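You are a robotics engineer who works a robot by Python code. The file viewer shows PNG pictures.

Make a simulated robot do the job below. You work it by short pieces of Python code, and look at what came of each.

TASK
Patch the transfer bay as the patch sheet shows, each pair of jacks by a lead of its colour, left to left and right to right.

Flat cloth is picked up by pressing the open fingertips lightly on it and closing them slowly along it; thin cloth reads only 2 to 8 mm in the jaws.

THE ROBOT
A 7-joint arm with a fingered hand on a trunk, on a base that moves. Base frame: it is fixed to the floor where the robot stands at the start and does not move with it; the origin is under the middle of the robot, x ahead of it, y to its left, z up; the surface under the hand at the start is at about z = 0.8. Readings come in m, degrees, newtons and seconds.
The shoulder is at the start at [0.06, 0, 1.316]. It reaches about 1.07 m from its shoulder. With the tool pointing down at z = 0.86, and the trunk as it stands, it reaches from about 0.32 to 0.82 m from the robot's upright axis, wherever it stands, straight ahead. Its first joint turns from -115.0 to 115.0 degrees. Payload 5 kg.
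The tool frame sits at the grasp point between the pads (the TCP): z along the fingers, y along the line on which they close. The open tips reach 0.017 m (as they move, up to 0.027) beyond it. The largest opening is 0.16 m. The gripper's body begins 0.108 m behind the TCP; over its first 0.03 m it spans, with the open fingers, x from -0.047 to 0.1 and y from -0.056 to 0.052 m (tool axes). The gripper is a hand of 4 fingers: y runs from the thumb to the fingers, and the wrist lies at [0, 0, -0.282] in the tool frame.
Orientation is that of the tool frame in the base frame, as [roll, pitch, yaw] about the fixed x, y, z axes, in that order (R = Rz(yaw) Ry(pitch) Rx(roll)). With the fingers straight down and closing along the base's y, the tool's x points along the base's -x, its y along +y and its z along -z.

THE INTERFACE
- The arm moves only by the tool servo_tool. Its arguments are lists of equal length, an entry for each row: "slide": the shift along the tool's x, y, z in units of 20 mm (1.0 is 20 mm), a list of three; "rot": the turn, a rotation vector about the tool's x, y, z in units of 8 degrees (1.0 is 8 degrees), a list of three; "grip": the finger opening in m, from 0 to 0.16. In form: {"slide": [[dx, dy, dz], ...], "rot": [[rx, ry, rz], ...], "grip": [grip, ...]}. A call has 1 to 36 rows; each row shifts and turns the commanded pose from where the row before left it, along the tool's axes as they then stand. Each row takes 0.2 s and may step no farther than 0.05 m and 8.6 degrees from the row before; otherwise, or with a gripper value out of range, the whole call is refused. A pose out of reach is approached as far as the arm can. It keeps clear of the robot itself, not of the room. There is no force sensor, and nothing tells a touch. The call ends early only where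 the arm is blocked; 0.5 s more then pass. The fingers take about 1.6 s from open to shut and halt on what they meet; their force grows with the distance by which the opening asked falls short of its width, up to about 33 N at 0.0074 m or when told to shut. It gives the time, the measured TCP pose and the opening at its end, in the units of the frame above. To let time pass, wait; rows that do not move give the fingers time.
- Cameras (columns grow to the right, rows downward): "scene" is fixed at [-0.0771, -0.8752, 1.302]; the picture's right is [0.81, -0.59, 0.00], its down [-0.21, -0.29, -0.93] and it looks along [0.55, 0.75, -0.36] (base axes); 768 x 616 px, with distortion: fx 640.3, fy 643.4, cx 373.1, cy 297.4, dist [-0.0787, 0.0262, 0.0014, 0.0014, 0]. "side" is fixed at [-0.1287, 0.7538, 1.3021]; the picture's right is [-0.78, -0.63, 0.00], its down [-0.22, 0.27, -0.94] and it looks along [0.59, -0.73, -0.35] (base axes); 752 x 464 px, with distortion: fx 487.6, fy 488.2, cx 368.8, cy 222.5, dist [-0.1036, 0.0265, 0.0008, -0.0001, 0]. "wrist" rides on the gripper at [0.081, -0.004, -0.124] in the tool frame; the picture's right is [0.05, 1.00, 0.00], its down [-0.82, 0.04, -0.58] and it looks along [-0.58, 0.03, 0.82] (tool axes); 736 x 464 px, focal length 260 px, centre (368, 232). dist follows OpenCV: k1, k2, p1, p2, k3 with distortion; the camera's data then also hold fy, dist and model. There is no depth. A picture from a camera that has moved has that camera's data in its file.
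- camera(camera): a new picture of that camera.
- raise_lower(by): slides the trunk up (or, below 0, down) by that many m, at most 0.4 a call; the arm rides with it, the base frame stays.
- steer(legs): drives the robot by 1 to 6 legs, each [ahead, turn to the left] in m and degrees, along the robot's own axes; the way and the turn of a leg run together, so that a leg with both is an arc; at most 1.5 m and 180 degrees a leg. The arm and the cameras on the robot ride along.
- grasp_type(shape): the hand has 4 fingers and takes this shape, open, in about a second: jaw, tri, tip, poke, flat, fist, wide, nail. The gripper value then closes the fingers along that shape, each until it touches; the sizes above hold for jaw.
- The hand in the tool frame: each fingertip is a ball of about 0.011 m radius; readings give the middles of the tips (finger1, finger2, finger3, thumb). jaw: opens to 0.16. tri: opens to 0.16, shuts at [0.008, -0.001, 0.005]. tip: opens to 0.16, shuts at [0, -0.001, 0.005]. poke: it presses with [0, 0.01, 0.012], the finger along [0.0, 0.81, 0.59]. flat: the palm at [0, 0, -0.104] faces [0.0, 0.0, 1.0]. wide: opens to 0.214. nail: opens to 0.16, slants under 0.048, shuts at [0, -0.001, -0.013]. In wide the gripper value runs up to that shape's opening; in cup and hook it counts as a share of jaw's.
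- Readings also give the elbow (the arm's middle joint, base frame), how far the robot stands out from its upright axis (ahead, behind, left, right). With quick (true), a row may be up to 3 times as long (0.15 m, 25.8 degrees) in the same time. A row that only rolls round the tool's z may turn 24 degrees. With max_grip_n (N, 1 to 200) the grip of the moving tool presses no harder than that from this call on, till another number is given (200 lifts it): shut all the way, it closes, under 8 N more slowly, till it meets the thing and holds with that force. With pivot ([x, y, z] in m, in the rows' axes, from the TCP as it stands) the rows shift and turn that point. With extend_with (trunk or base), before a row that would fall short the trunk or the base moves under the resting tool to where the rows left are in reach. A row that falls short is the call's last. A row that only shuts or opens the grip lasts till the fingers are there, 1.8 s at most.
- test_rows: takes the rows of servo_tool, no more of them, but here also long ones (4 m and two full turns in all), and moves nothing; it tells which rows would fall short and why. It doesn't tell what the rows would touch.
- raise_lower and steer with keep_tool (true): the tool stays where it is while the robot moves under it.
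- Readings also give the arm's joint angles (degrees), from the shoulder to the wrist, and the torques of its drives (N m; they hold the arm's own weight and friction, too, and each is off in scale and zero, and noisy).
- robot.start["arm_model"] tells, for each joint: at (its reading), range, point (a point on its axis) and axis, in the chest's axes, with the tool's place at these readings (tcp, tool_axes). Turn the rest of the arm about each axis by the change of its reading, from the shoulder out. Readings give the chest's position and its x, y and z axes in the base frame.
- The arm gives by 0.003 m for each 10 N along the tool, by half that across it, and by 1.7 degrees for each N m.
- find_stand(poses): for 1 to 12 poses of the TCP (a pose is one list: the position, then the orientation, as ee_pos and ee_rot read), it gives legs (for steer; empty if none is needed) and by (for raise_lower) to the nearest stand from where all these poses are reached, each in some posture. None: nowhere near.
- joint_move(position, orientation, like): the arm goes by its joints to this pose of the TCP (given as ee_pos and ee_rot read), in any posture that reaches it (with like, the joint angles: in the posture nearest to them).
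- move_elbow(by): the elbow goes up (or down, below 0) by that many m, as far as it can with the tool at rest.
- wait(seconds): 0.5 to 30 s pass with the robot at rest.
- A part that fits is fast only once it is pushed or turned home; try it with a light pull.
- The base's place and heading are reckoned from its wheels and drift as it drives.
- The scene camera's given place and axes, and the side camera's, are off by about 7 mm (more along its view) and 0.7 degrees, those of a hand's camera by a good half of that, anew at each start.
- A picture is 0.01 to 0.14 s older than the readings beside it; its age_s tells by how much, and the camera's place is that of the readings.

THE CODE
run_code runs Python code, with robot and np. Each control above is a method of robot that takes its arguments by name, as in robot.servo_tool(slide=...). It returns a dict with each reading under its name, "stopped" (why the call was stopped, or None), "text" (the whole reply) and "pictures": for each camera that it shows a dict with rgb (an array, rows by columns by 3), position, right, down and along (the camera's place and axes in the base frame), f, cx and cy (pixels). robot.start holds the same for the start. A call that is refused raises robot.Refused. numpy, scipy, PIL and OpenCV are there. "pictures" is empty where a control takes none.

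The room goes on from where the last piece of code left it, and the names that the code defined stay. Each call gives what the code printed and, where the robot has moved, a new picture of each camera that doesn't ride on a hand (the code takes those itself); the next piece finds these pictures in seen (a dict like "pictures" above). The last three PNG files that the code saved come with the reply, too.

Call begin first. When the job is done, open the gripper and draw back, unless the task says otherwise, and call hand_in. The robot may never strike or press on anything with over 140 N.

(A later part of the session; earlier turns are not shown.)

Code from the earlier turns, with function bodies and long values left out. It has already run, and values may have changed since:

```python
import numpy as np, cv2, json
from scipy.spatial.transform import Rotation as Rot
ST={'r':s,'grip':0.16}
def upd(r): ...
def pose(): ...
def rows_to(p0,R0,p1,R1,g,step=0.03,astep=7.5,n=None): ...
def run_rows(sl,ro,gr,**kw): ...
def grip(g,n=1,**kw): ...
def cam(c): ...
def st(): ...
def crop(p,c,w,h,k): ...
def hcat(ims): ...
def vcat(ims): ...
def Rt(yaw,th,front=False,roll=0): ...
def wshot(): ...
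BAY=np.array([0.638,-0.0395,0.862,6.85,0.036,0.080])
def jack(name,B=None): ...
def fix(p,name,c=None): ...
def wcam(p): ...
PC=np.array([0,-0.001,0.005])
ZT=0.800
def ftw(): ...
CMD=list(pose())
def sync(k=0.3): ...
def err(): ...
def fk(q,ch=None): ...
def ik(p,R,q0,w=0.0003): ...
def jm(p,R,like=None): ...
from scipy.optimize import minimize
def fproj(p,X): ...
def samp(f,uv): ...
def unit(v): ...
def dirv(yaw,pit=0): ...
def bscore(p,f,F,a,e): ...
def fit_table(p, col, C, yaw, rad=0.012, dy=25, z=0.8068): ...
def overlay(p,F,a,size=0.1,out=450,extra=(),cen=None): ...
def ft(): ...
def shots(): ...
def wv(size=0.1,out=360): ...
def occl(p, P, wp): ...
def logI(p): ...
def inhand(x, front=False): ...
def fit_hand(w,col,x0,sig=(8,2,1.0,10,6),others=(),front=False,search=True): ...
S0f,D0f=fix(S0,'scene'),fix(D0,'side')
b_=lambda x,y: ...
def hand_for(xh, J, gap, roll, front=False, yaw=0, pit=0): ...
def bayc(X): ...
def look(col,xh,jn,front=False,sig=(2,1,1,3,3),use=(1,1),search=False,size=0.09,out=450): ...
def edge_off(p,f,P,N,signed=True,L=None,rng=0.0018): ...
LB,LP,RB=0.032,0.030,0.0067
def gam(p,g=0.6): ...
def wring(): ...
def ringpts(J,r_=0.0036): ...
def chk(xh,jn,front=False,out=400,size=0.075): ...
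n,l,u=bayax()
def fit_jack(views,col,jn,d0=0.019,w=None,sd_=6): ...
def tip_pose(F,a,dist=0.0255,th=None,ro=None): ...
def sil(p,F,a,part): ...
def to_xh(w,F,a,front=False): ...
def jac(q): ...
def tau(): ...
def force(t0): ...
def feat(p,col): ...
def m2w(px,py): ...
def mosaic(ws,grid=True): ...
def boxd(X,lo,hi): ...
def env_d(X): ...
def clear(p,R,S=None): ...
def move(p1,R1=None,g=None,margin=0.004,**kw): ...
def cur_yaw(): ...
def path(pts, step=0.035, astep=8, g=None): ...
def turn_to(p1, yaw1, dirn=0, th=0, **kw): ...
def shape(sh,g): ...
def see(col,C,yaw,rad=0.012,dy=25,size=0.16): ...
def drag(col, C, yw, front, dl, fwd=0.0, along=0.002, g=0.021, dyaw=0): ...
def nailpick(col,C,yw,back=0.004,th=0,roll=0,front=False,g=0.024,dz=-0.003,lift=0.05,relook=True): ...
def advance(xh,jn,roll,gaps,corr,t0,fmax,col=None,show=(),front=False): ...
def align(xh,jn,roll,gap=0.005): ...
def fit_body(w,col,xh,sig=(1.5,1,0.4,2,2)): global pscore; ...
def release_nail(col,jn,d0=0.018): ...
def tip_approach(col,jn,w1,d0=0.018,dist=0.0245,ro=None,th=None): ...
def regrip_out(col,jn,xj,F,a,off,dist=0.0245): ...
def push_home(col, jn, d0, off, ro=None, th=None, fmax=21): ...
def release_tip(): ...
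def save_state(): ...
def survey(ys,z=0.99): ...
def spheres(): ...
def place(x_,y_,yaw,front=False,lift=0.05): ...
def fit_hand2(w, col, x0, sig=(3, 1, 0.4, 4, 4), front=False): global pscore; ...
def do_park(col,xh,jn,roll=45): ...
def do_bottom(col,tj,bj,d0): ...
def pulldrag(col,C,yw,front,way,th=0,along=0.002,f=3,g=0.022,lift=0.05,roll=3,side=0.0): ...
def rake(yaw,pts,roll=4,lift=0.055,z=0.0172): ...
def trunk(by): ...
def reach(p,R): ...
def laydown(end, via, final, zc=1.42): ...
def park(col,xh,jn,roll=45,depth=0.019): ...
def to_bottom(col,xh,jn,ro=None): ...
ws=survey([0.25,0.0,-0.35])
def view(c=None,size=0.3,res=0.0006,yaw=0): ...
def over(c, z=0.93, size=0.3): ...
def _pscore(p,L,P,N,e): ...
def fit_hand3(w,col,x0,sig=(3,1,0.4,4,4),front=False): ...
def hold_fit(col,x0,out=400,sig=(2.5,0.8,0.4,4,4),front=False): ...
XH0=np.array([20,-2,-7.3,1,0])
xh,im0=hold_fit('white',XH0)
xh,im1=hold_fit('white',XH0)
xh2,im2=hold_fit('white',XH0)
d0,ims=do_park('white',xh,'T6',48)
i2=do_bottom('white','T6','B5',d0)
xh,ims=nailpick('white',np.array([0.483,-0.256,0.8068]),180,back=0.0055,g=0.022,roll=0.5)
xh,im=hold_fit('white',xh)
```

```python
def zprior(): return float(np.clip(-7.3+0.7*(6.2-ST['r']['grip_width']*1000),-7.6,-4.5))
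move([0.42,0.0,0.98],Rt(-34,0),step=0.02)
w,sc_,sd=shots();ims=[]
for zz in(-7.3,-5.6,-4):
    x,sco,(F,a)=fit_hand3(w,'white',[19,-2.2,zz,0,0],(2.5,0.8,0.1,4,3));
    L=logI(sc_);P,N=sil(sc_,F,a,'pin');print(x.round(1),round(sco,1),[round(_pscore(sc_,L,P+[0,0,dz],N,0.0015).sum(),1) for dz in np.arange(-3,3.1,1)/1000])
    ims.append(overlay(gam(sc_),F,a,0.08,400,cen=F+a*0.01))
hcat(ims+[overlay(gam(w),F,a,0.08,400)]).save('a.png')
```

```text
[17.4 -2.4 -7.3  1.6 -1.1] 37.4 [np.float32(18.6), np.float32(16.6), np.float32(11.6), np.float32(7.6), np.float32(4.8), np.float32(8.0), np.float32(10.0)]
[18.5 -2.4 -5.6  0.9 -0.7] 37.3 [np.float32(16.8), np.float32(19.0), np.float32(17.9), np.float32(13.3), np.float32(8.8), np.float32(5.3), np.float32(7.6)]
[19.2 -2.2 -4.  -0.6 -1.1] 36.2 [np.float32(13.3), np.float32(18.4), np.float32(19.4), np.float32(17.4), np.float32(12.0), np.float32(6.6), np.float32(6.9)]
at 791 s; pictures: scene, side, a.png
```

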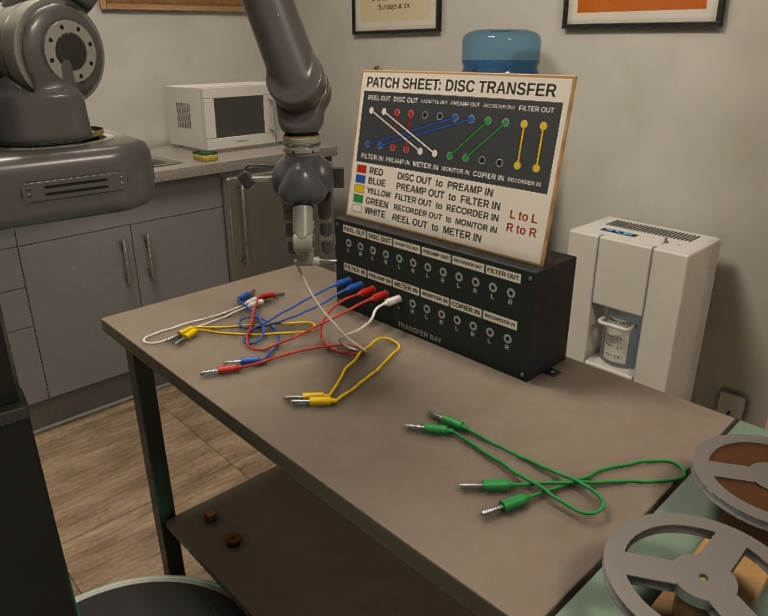

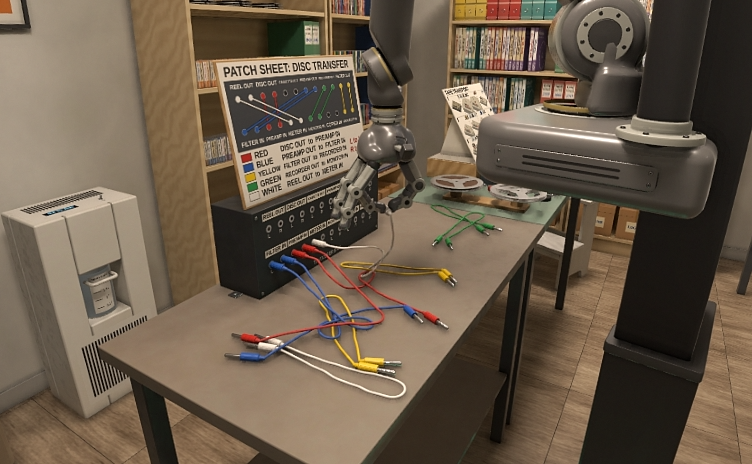

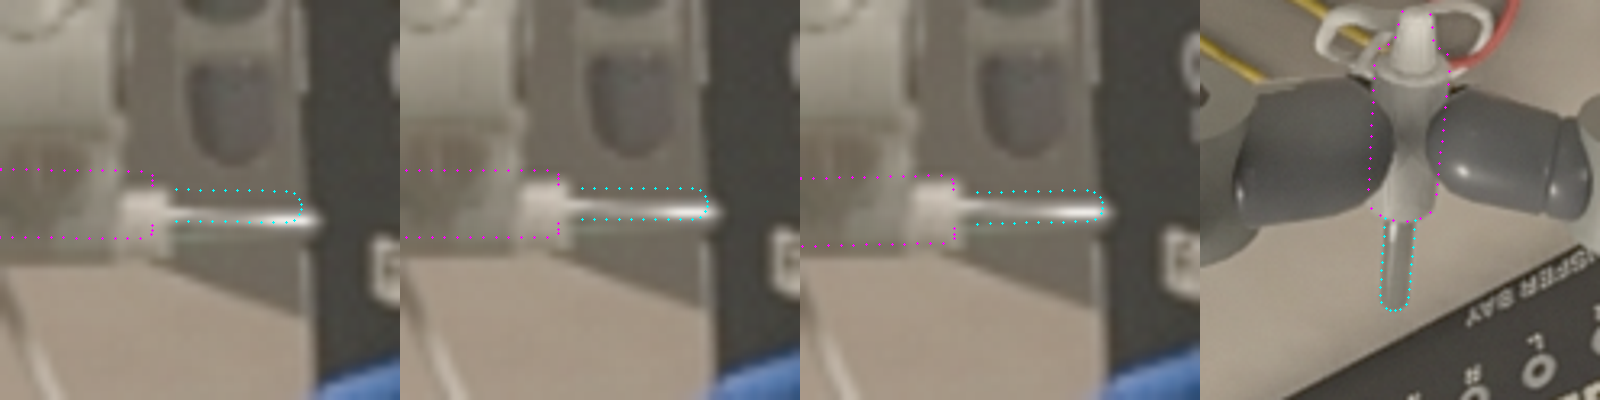

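```python
def zprior(): return float(np.clip(-7.3+1.7*(6.3-ST['r']['grip_width']*1000),-7.6,-2.5))
def fit_two(w,sc_,col,x0):
    # wrist fits along the line of sight for several depths; the scene view picks the depth
    x,sco,_=fit_hand3(w,col,x0,(2.5,0.8,0.05,4,3));L=logI(sc_);Lw=logI(w);fw=feat(w,col);fs=feat(sc_,col);x0=np.array(x0,float)
    wb=np.ones(40);wb[24:34]=2;wq=np.ones(26);wq[20:]=2.5
    def world(x):
        F,a=inhand(x);return w['tp']+w['tR']@F,w['tR']@a
    F,a=world(x);vb,vp=occl(w,sil(w,F,a,'body')[0],w),occl(w,sil(w,F,a,'pin')[0],w)
    vs=((sil(sc_,F,a,'body')[0]-w['tp'])@w['tR'][:,0])<-0.0155
    def cost(x):
        F,a=world(x);e=0.0007;P,N=sil(w,F,a,'body')
        b=_pscore(w,Lw,P,N,e) if col=='white' else np.clip(samp(fw,fproj(w,P-N*e))-samp(fw,fproj(w,P+N*e)),-.5,1)
        P,N=sil(w,F,a,'pin');s_=(b*wb)[vb].sum()+(_pscore(w,Lw,P,N,e)*wq)[vp].sum()
        e=0.0014;P,N=sil(sc_,F,a,'body')
        b=_pscore(sc_,L,P,N,e) if col=='white' else np.clip(samp(fs,fproj(sc_,P-N*e))-samp(fs,fproj(sc_,P+N*e)),-.5,1)
        P,N=sil(sc_,F,a,'pin');s_+=0.6*((b*wb)[vs].sum()+(_pscore(sc_,L,P,N,e)*wq).sum())
        return -s_+0.5*(((x-x0)/[4,0.8,1.5,5,3])**2).sum()
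    res_=[]
    for dz in(-2,0,2):
        y=x+np.array([0.62,0,1,-0.6,0])*dz;o=minimize(cost,y,method='Nelder-Mead',options=dict(initial_simplex=np.vstack([y,y+np.diag([.7,.4,.7,1,1])]),xatol=0.03,fatol=0.005,maxfev=350));res_.append((o.fun,list(o.x)))
    fun,x2=min(res_);x2=np.array(x2);print('wrist',x.round(1),round(sco),'both',x2.round(1),round(-fun),'w',ST['r']['grip_width']);return x2,world(x2)
def show_fit(col,x0=None,P=None):
    P=np.array([0.42,CMD[0][1],0.98]) if P is None else np.array(P)
    yv=np.degrees(np.arctan2(*(P-S0f['position'])[[1,0]]));move(P,Rt(yv-92,0),step=0.02)
    w=wcam(wshot());sc_=fix(cam('scene'),'scene');x0=np.array([20,-2,0,0.5,0] if x0 is None else x0,float);x0[2]=zprior()
    x,(F,a)=fit_two(w,sc_,col,x0);return x,[overlay(gam(p),F,a,0.08,300,cen=F+a*0.005) for p in(w,sc_)]
xh,ims=show_fit('white',[20,-2.2,0,0,0])
def do_top(col,xh,jn,roll=48,ro=None):
    d0,ims=do_park(col,xh,jn,roll)
    w1=release_nail(col,jn);xj,F,a,off,i2=tip_approach(col,jn,w1,d0-0.0005,dist=0.0425,ro=ro)
    grip(0.02);xj,i3=push_home(col,jn,xj[0]/1000,off,ro=ro);st()
    return ims[1:]+i2[1:]+i3[1:]
move([0.46,0.10,0.97],Rt(7,0),step=0.015)
hcat(ims).save('b.png')
```

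```text
wrist [21.1 -2.2 -3.1  0.8 -1.1] 36 both [20.9 -2.2 -3.6  0.4 -1.2] 53 w 0.0038
at 793 s; pictures: scene, side, b.png
```

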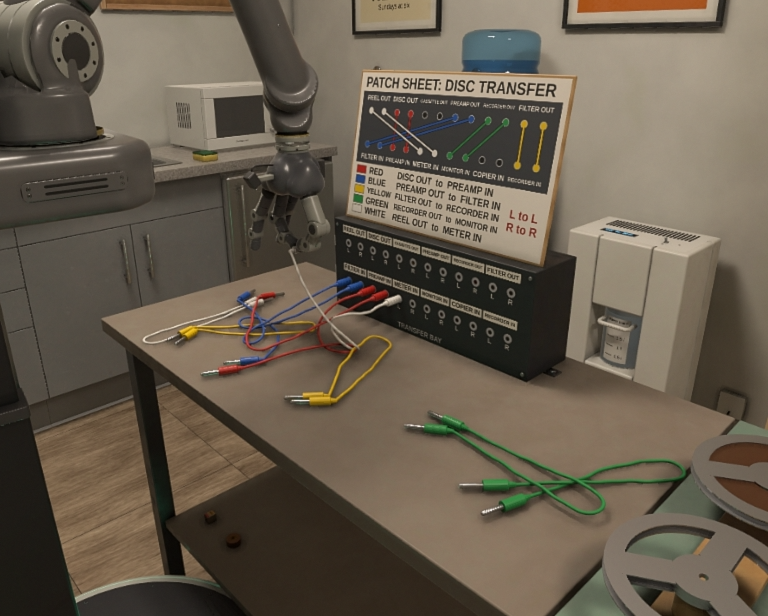

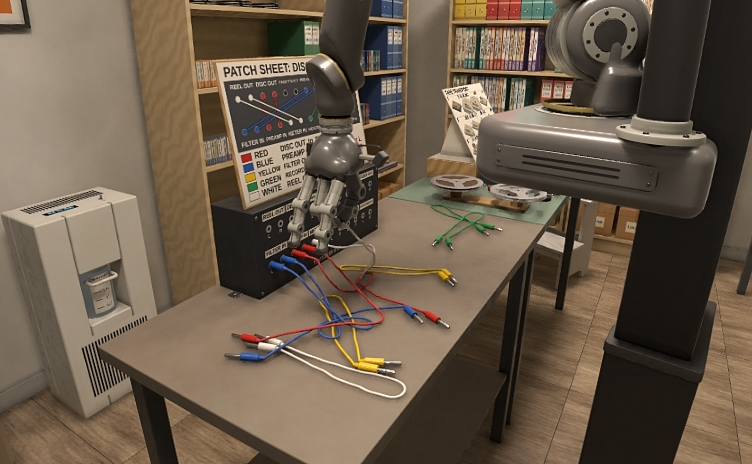

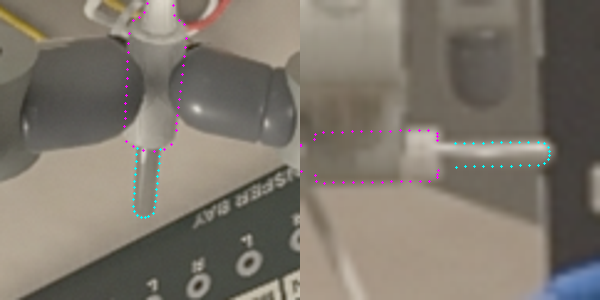

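```python
ims=do_top('white',xh,'T1',roll=12,ro=20);hcat(ims).resize((1575,225)).save('a.png')
move([0.47,0.15,0.99],Rt(7,0));ws=survey([0.28,0.0]);mosaic(ws).crop((0,100,1100,680)).save('b.png')
```

```text
nr 7 tip [-6.1  0.8 -0.7] dir [0.1 0. ] err [ 0.9 -0.3 -0.5] w 0.0038 [0.34, -24.69, -1.12, -5.04, 0.37, 0.55, 0.08]
body check [-0.3  0.1 -0.   0.2  0.6] 27
1: tip [0.6 0.2 0.1] F [-0.  0. -0.] | 5: tip [ 5.2 -0.1 -0.2] F [-1.  0.  0.] | 9: tip [ 8.   0.  -0.2] F [-1.  0.  0.] | 15: tip [13.6  0.   0.4] F [-3. -0. -2.] | 20: tip [17.7  0.   0.2] F [-6. -0. -1.]
parked [17.5 -0.1  0.5] 85 off [-0.6  1.1  0.1] 8
!! off [-12.7154   0.0794  -2.037 ] [0.3157 0.6829 0.1218] time: 820.2
ee_pos: [0.562, 0.1471, 0.9463]
ee_rot: [150.3, 45.3, 164.8]
grip_width: 0.0076
shape: tip
fingertips: [[0.0302, 0.0944, 0.0046], [0.0, 0.0097, 0.0042], [-0.0301, 0.0955, 0.005], [-0.0005, -0.014, 0.0027]]
joint angles: [46.4, 81.1, 49.0, 136.0, 18.0, -65.7, -116.4]
joint torques: [1.58,
Traceback (most recent call last):
  File "code65", line 2, in <module>
    ims=do_top('white',xh,'T1',roll=12,ro=20);hcat(ims).resize((1575,225)).save('a.png')
  File "code64", line 32, in do_top
    grip(0.02);xj,i3=push_home(col,jn,xj[0]/1000,off,ro=ro);st()
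                     ~~~~~~~~~^^^^^^^^^^^^^^^^^^^^^^^^^^^^^
  File "code36", line 36, in push_home
    P,R=tip_pose(J-n*(LP-cmd),n,D,th,ro);move(P-off,R,step=0.0025,margin=-0.03)
                                         ~~~~^^^^^^^^^^^^^^^^^^^^^^^^^^^^^^^^^^
  File "code33", line 23, in move
    if not _move(p1,R1,g,**kw): raise RuntimeError('fell short')
                                ^^^^^^^^^^^^^^^^^^^^^^^^^^^^^^^^
RuntimeError: fell short
at 820 s; pictures: scene, side
```

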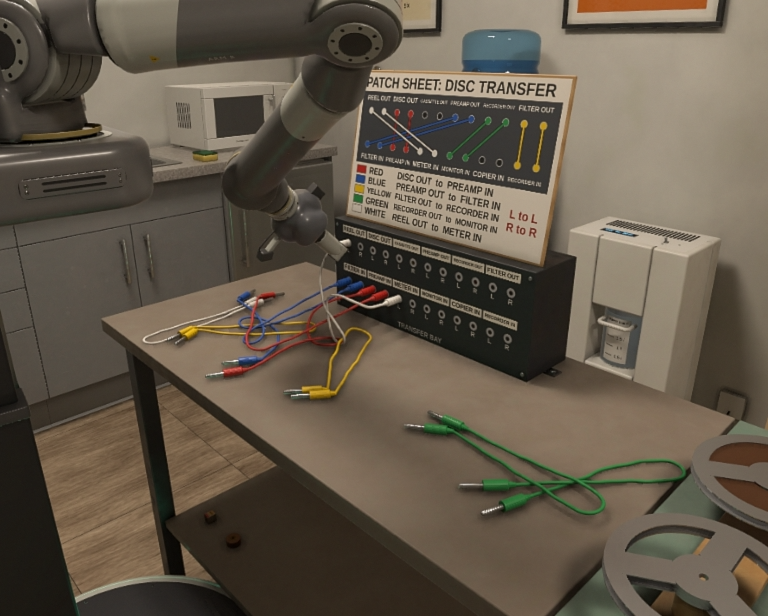

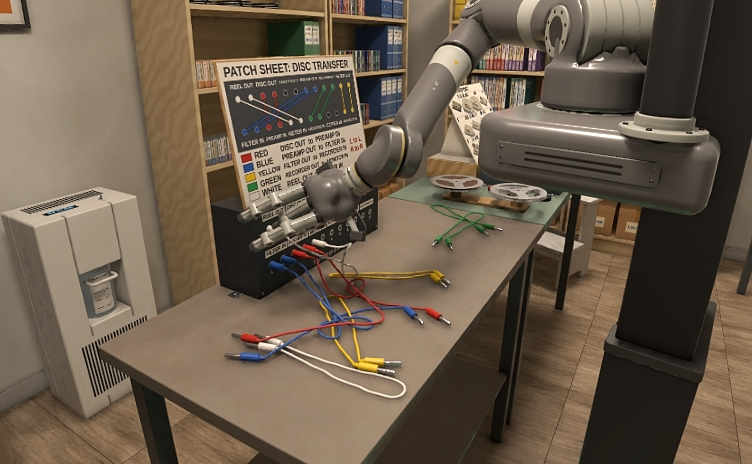

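```python
print(ST['r']['joint torques'],bayc(ftw()[[1,3]].mean(0)-jack('T1')))
CMD[0]=CMD[0]-np.array([-12.7,0.08,-2.04])/1000;CMD[1]=Rot.from_rotvec(-np.radians([0.3157,0.6829,0.1218])).as_matrix()@CMD[1]
TOL=[12]
def _move(p1,R1=None,g=None,step=0.03,astep=7.5,k=0.0,**kw):
    p0,R0=CMD
    if R1 is None:R1=R0
    if g is not None: ST['grip']=g
    p1=np.array(p1,float);r=run_rows(*rows_to(p0,R0,p1,R1,ST['grip'],step,astep),**kw);CMD[:]=[p1,R1];e,ea=err()
    if r.get('stopped') or np.linalg.norm(e)>TOL[0] or np.linalg.norm(ea)>5:
        print('!! off',e,ea,r['text'][:330]);CMD[:]=list(pose());return False
    if k: sync(k)
    return True
def finish(col,jn):
    move(CMD[0]-n*0.012,step=0.004,margin=-0.03);TOL[0]=12;grip(0.02,max_grip_n=200);P,R=CMD
    move(P-R[:,2]*0.03+u*0.005,step=0.01,margin=-0.03)
    move(P-R[:,2]*0.05+u*0.04,Rt(BAY[3],25,False,10),step=0.015,margin=-0.01,k=0.3);w=wring()
    xj,sco,(F,a)=fit_jack([w],col,jn,0.028);print('HOME?',jn,xj.round(1),round(sco))
    return xj,overlay(gam(w),jack(jn),n,0.07,300)
def push_home(col,jn,d0,off,ro=None,th=None,fmax=20):
    J=jack(jn);D=LB+0.0095
    P,R=tip_pose(J-n*(LP-d0),n,D+0.001,th,ro);move(P-off,R,step=0.008,margin=-0.01);grip(0.004,max_grip_n=25)
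    t0=tau();log=[];w0=wring();off=off+0.7*((w0['tp']-CMD[0])-off);ims=[overlay(gam(w0),J-n*(LP-d0),n,0.06,300)];TOL[0]=20
    for cmd in [0.026,0.032,0.037,0.040,0.042,0.044,0.046,0.048]:
        P,R=tip_pose(J-n*(LP-cmd),n,D,th,ro);move(P-off,R,step=0.0025,margin=-0.03)
        f=bayc(force(t0))/1000;w=wring();pc=w['tp']+w['tR']@w['ft'][[1,3]].mean(0);b=bayc(pc-J)
        log.append('%d: %s F %s w %.1f'%(cmd*1000,b.round(1),f.round(0),ST['r']['grip_width']*1000))
        if np.linalg.norm(f)>fmax:break
    print(' | '.join(log));ims.append(overlay(gam(w),J,n,0.06,300))
    xj,im=finish(col,jn);return xj,ims+[im]
xj,im=finish('white','T1');print(err());im.save('a.png')
move([0.47,0.15,0.99],Rt(7,0));ws=survey([0.28,0.0]);mosaic(ws).crop((0,100,1100,680)).save('b.png')
```

```text
[1.58, -22.88, 20.13, -5.28, -3.99, -3.66, 0.12] [-40.4068  -0.9432  -1.0876]
HOME? T1 [30.5  0.2 -1.4] 48
(array([-0.2151,  0.9143,  0.7412]), array([ 0.0604, -0.0713, -0.0811]))
at 833 s; pictures: scene, side, a.png, b.png
```

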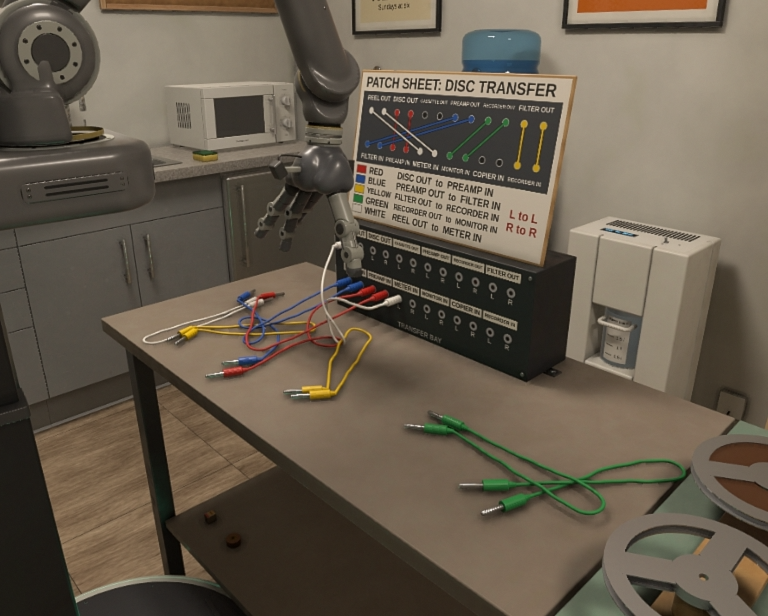

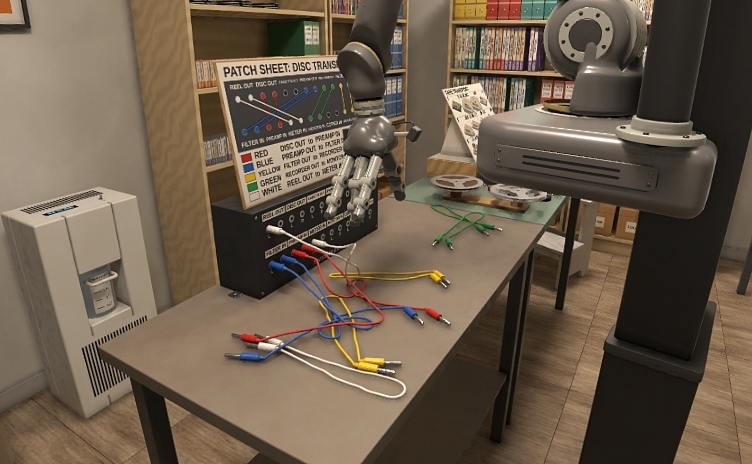

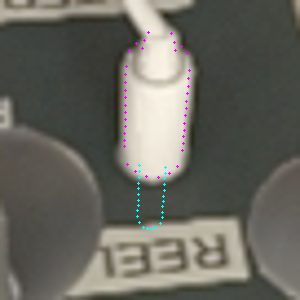

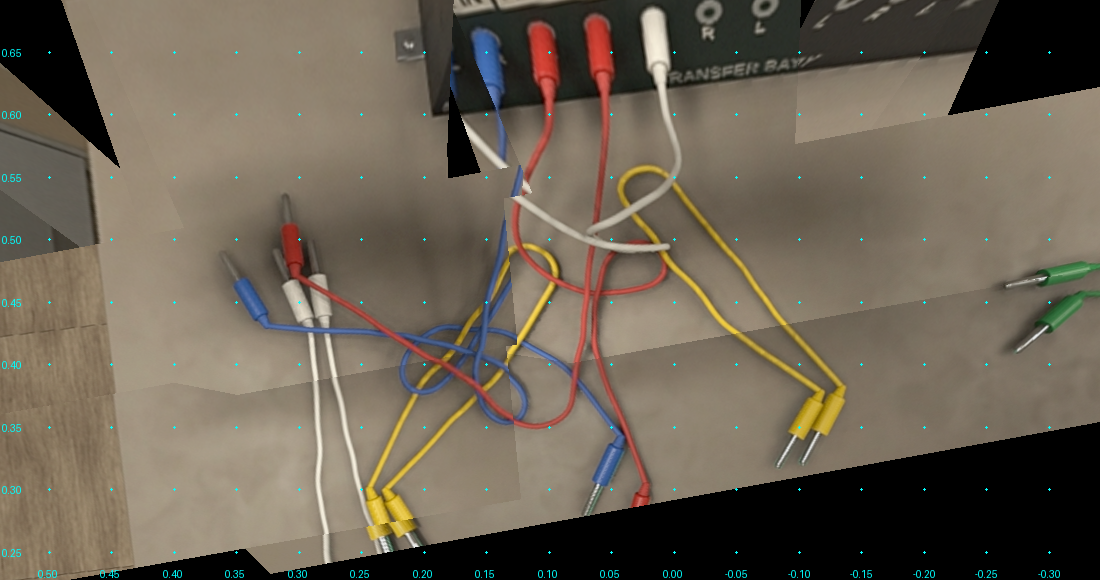

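```python
grip(0.022);move([0.47,0.30,0.95],Rt(3,0));move([0.495,0.305,0.87],k=0.3)
C,yw,sc,im0=see('red',(0.495,0.305),3)
C,yw,sc,im1=pulldrag('red',C,yw,False,[(0.55,0.31,yw),(0.615,0.33,15)],along=0.007)
grip(0.16);im,w=over((0.47,0.29),0.95,0.3);hcat([im0,im1,im]).save('a.png')
```

```text
plug red [0.4927 0.3063 0.8068] 8.8 score 0.46
down [0.5 0.3 0.2] [ 0.4  0.2 -1.1]
w 0.005 [0.3 0.2 0.7]
w 0.0048 [-0.1 -1.3 -0.9] [-0.  -0.  -2.4]
w 0.0045 [-2.1 -0.5 -0. ] [-0.3 -0.2 -6. ]
plug red [0.6057 0.3291 0.8068] 15.4 score 0.53
at 852 s; pictures: scene, side, a.png
```

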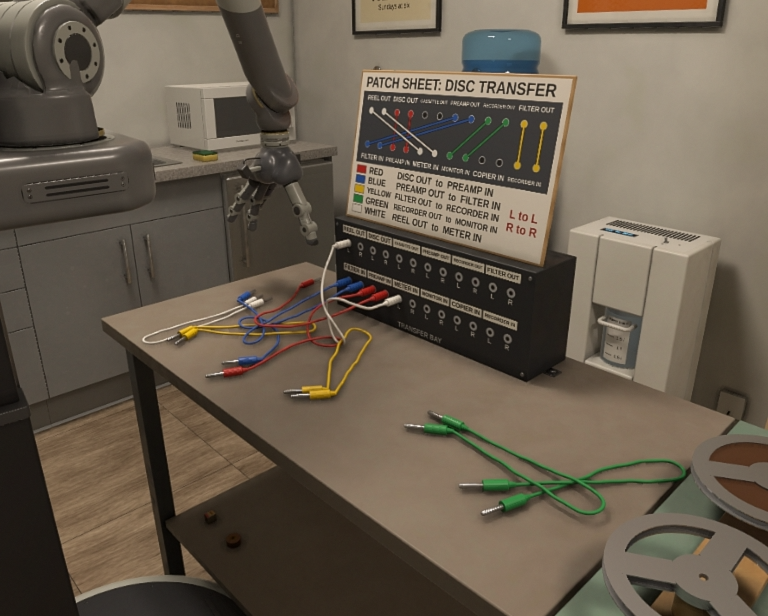

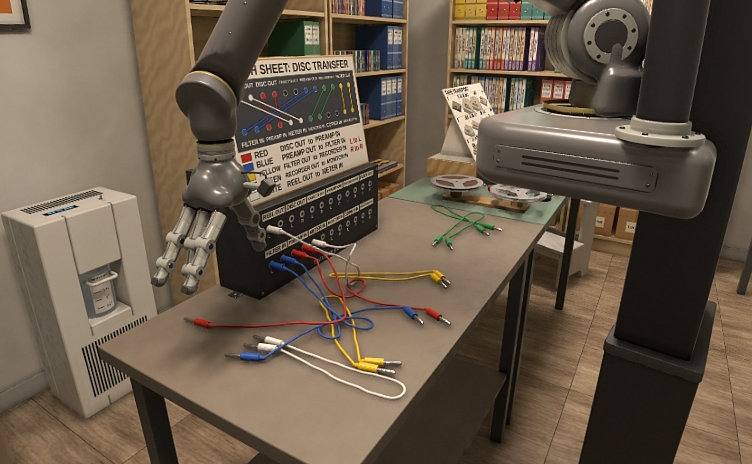

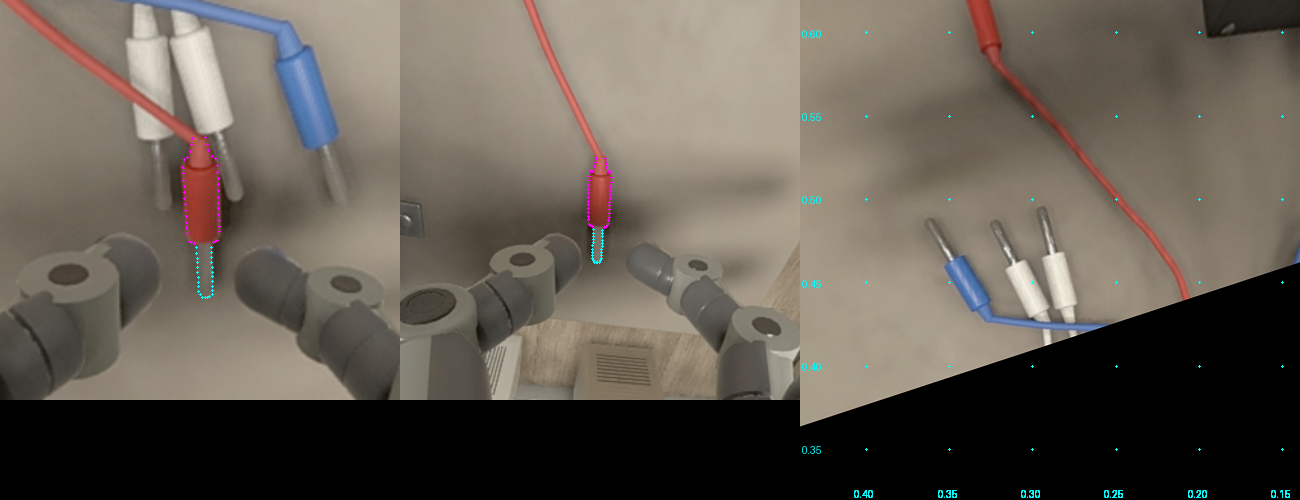

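```python
grip(0.02);move([0.455,0.285,0.87],Rt(12,0),k=0.3)
C,yw,sc,im0=see('white',(0.452,0.284),12,0.005,10)
R=Rt(yw,0);G=C+dirv(yw)*0.034+dirv(yw-90)*0.004;G[2]=ZT+0.016
move(G-R@PC+[0,0,0.02],R);t0=tau();move(G-R@PC,step=0.007);print(err()[0],force(t0))
for x_,y_,yy_ in[(0.474,0.268,5),(0.455,0.25,0),(0.445,0.222,0)]:
    R=Rt(yy_,0);G=np.array([x_,y_,ZT+0.016]);move(G-R@PC,R,step=0.006)
move(CMD[0]+[0,0.003,0]);move(CMD[0]+[0,0,0.05],step=0.015)
grip(0.16);im,w=over((0.43,0.28),0.95,0.3);hcat([im0,im]).save('a.png')
```

```text
plug white [0.4533 0.2836 0.8068] 14.5 score 0.94
[-1.1288 -0.3123 -1.4   ] [-0.0435  0.1071 -0.6624]
at 867 s; pictures: scene, side, a.png
```

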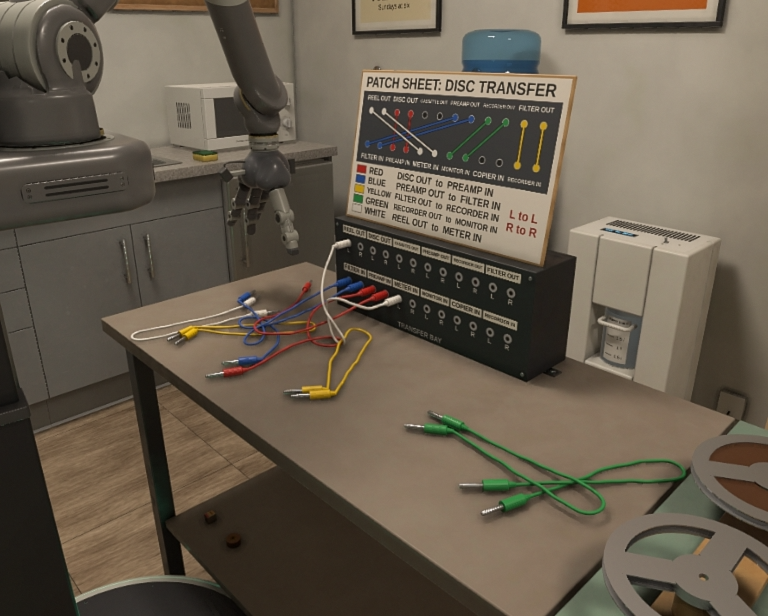

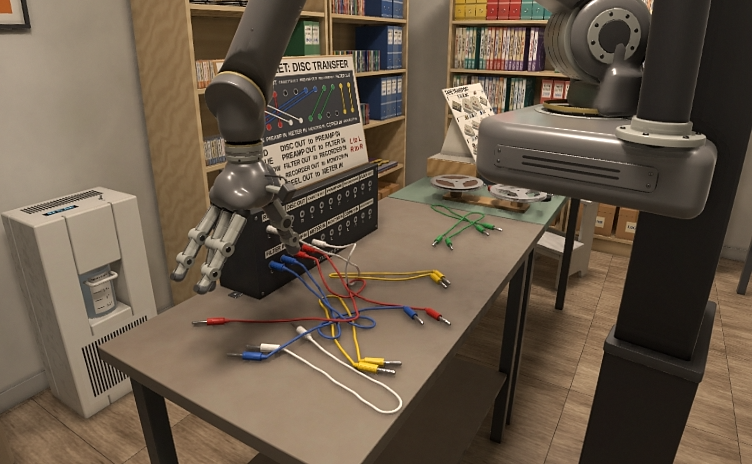

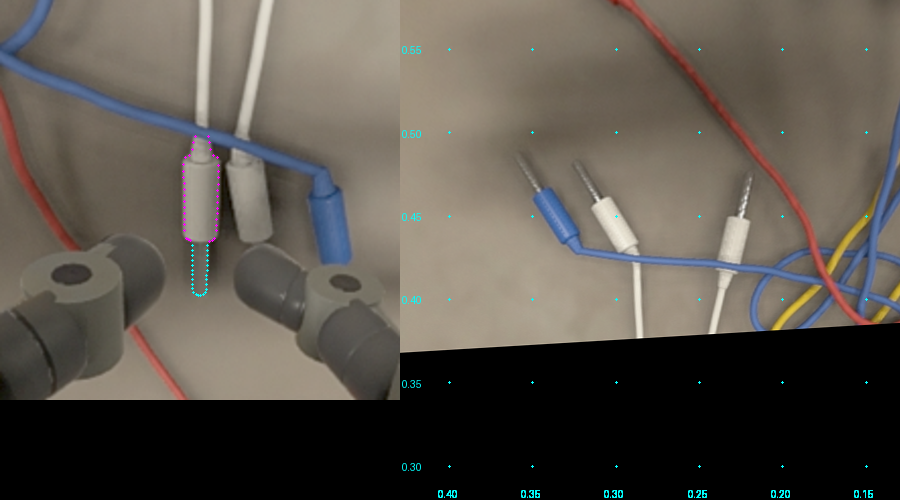

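```python
grip(0.02);move([0.448,0.302,0.87],Rt(30,0),k=0.3)
C,yw,sc,im0=see('white',(0.446,0.30),30,0.005,10)
C,yw,sc,im1=pulldrag('white',C,yw,False,[(0.49,0.315,22),(0.535,0.355,25)],along=0.005,g=0.019,side=-0.001)
move(CMD[0]+[0,0,0.04]);shape('nail',0.024)
xh,ims=nailpick('white',C,yw);hcat([im0,im1]+ims).save('a.png');st()
```

```text
plug white [0.4458 0.3003 0.8068] 33.2 score 0.85
down [0.2 0.4 0.6] [ 0.7 -0.3 -1.1]
w 0.0062 [0.2 0.2 0.4]
w 0.0059 [ 0.9  0.5 -0.3] [-0.6  0.2 -2.6]
w 0.0058 [-0.4  0.1  1. ] [-0.3 -0.2 -6.4]
plug white [0.529  0.354  0.8068] 23.0 score 0.96
plug white [0.5292 0.3535 0.8068] 23.3 score 0.95
down z 0.7985 [0.3 0.6 1.5] [-0.1  0.2  3.9] [0.8136 0.8111 0.8127 0.813 ]
shut 0.0139
lift 0.0095
t 893.6 w 0.0061 [ -0.6  13.1 -11.5] [ -0.3 -16.6 -13.7] idle [30.2 95.4  3.2] [-29.6  94.5   3.5]
in hand [19.  -1.5 -7.4 -2.7  0.3] 44.9 w 0.0061
893.6 [0.5251, 0.354, 0.8488] [-179.9, 0.0, -156.6] g 0.0061 q [-35.8, 62.7, 2.0, 88.8, -12.5, 33.1, -81.5] ch [-0.001, 0.0011, 1.3153]
at 894 s; pictures: scene, side, a.png
```

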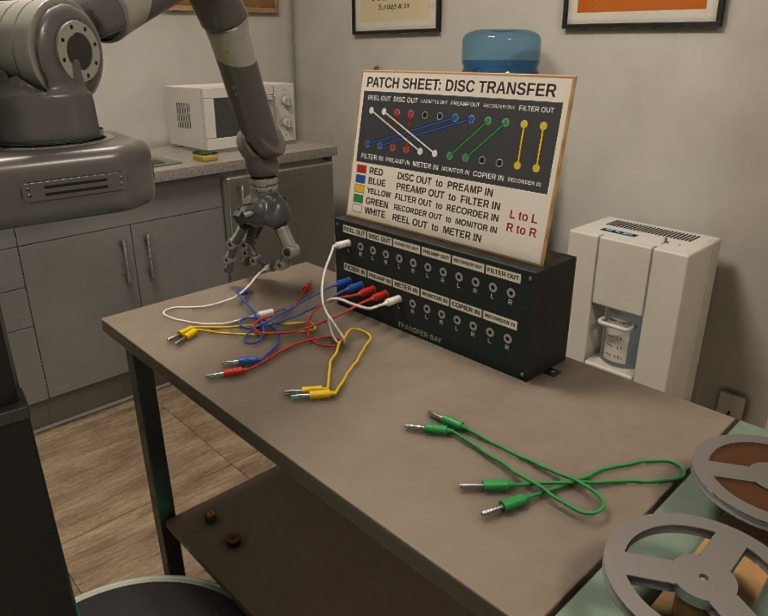

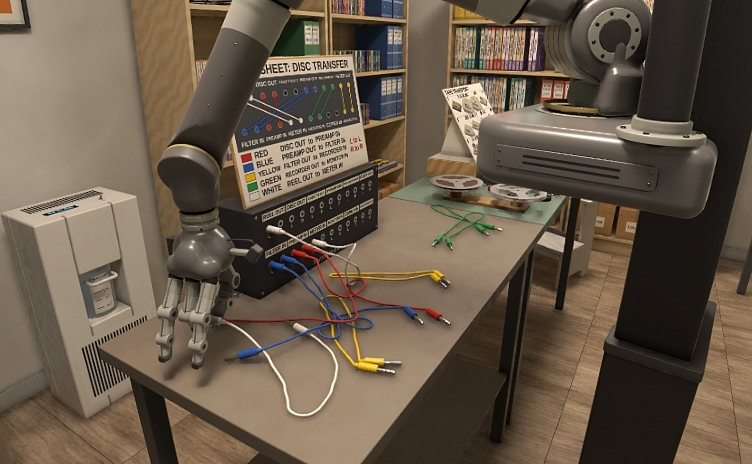

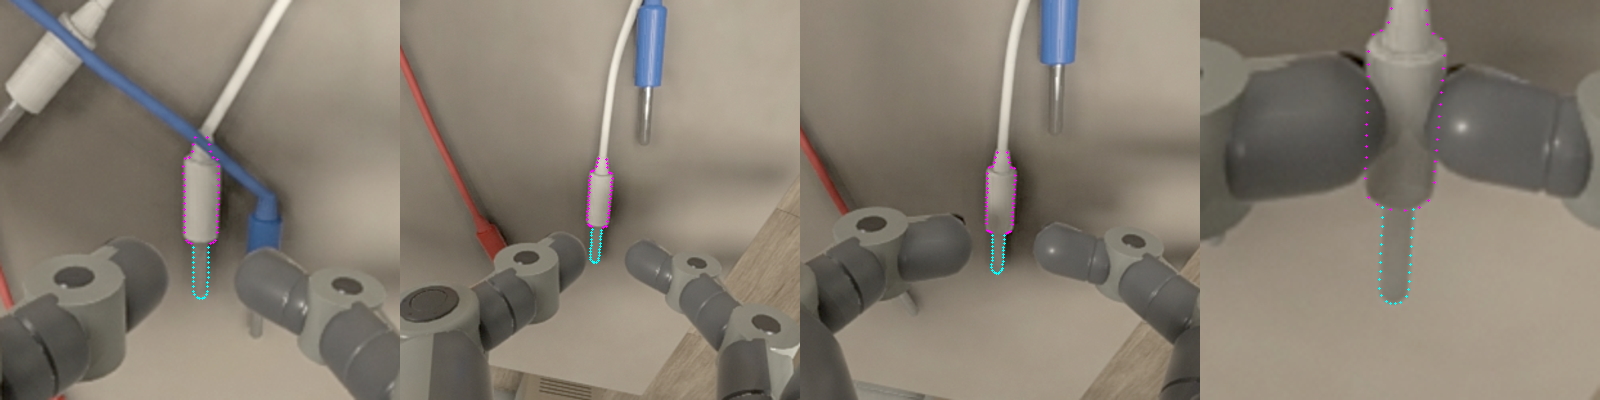

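```python
move([0.48,0.34,0.95],Rt(7,0),step=0.015);move([0.42,0.32,1.08],step=0.015)
sd=cam('side');im0=crop(sd,(290,320),300,260,2)
move([0.41,0.31,1.25],step=0.012);sd=cam('side');im1=crop(sd,(290,320),300,260,2);ft();st()
hcat([im0,im1]).save('a.png')
```

```text
t 901.9 w 0.0062 [  0.8  11.8 -11.2] [ -0.3 -16.6 -13.7] idle [30.2 95.4  3.2] [-30.2  94.7   5.4]
901.9 [0.4094, 0.3087, 1.2494] [-179.9, 0.1, -173.0] g 0.0062 q [-42.0, 9.9, -0.6, 109.4, -19.8, 71.4, -75.4] ch [-0.0012, -0.0002, 1.3149]
at 902 s; pictures: scene, side, a.png
```

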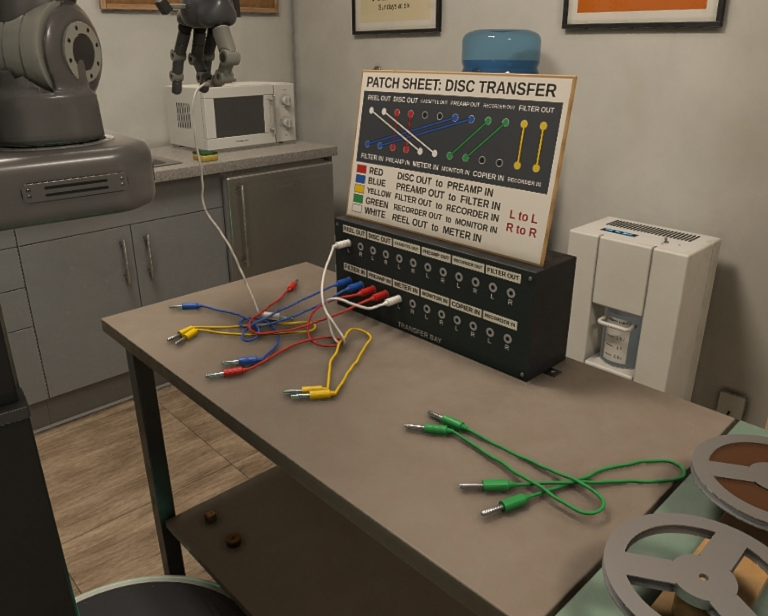

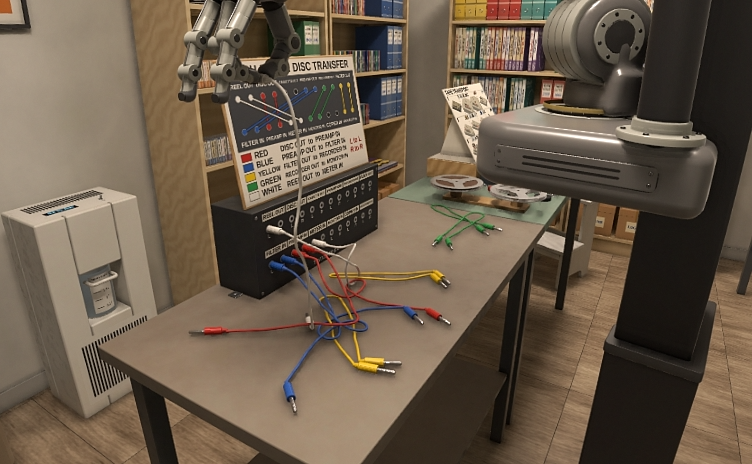

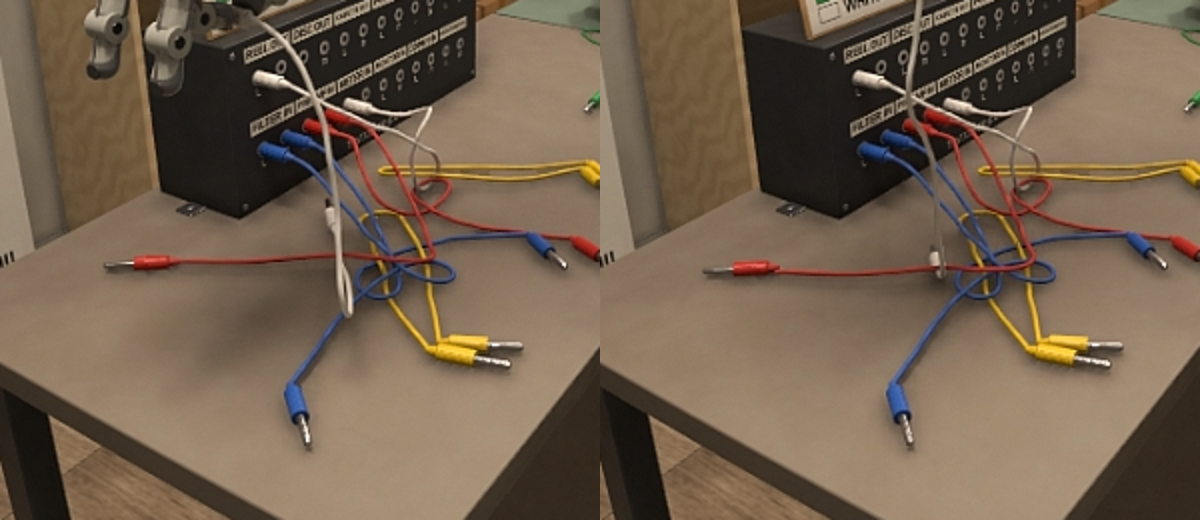

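```python
move([0.41,0.34,1.31],step=0.01);move([0.42,0.33,1.44],step=0.012);upd(robot.wait(seconds=1));sd=cam('side');im0=crop(sd,(290,300),300,300,1.5)
move([0.44,0.0,1.46],step=0.012);move([0.50,-0.20,1.44],step=0.012)
laydown((0.54,-0.25),[(0.53,-0.22,1.26),(0.50,-0.15,1.13),(0.46,-0.07,1.03)],(0.43,0.0,0.98));st();ft()
xh,ims=show_fit('white',xh);hcat([im0]+ims).save('a.png')
```

```text
933.5 [0.4332, 0.0009, 0.9787] [-179.8, 0.0, -173.0] g 0.0064 q [-20.6, 32.5, -21.8, 134.0, 31.4, 22.1, -136.1] ch [0.0001, 0.0003, 1.3148]
t 933.5 w 0.0064 [  0.8  11.8 -11.2] [ -0.3 -16.6 -13.7] idle [30.2 95.4  3.2] [-30.2  94.7   5.4]
wrist [19.  -1.4 -7.5 -8.   0.2] 38 both [19.1 -1.4 -7.5 -7.9  0.8] 57 w 0.0064
at 935 s; pictures: scene, side, a.png
```

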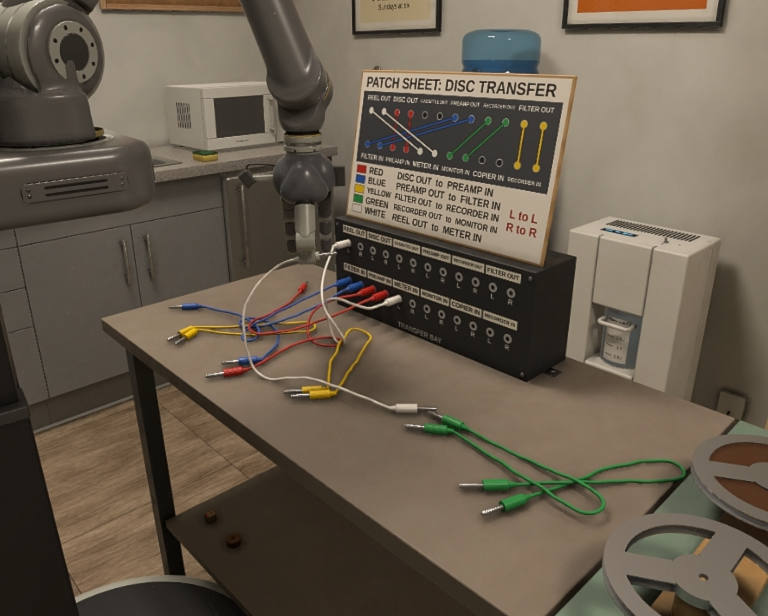

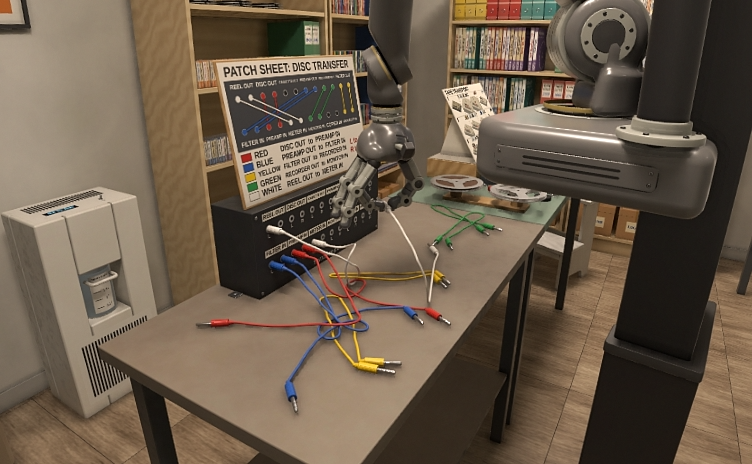

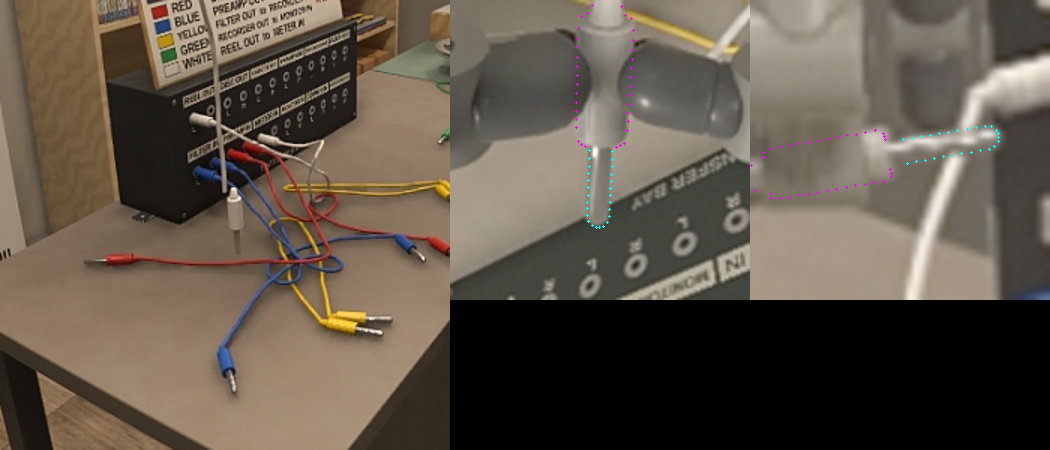

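```python
for ro_ in(35,42,48): print(ro_,[(round(c[0]*1000),c[1]) for c in [clear(*hand_for(xh,jack('T2'),g_,ro_)) for g_ in(0.015,0,-0.005,-0.01,-0.015,-0.02)]])
move([0.46,0.10,1.0],Rt(7,0),step=0.015)
P,R=hand_for(xh,jack('T2'),0.022,38);move(P+u*0.035,R,step=0.015,astep=6,k=0.3);move(P,R,step=0.01,k=0.3)
w,sc_,sd=shots();x,sco,(F,a)=fit_hand3(w,'white',xh,(1,0.6,0.3,2,2));print(x,sco)
hcat([overlay(gam(w),F,a,0.1,450)]+[overlay(gam(p),F,a,0.25,450) for p in(sc_,sd)]).save('a.png')
```

```text
35 [(22, 5), (7, 5), (2, 5), (-3, 5), (-8, 5), (-13, 5)]
42 [(18, 5), (4, 5), (-1, 5), (-6, 5), (-11, 5), (-16, 5)]
48 [(12, 0), (0, 5), (-5, 5), (-10, 5), (-15, 5), (-19, 5)]
[18.6923 -1.3973 -7.5068 -5.8031  0.9384] 34.10984461112805
at 941 s; pictures: scene, side, a.png
```

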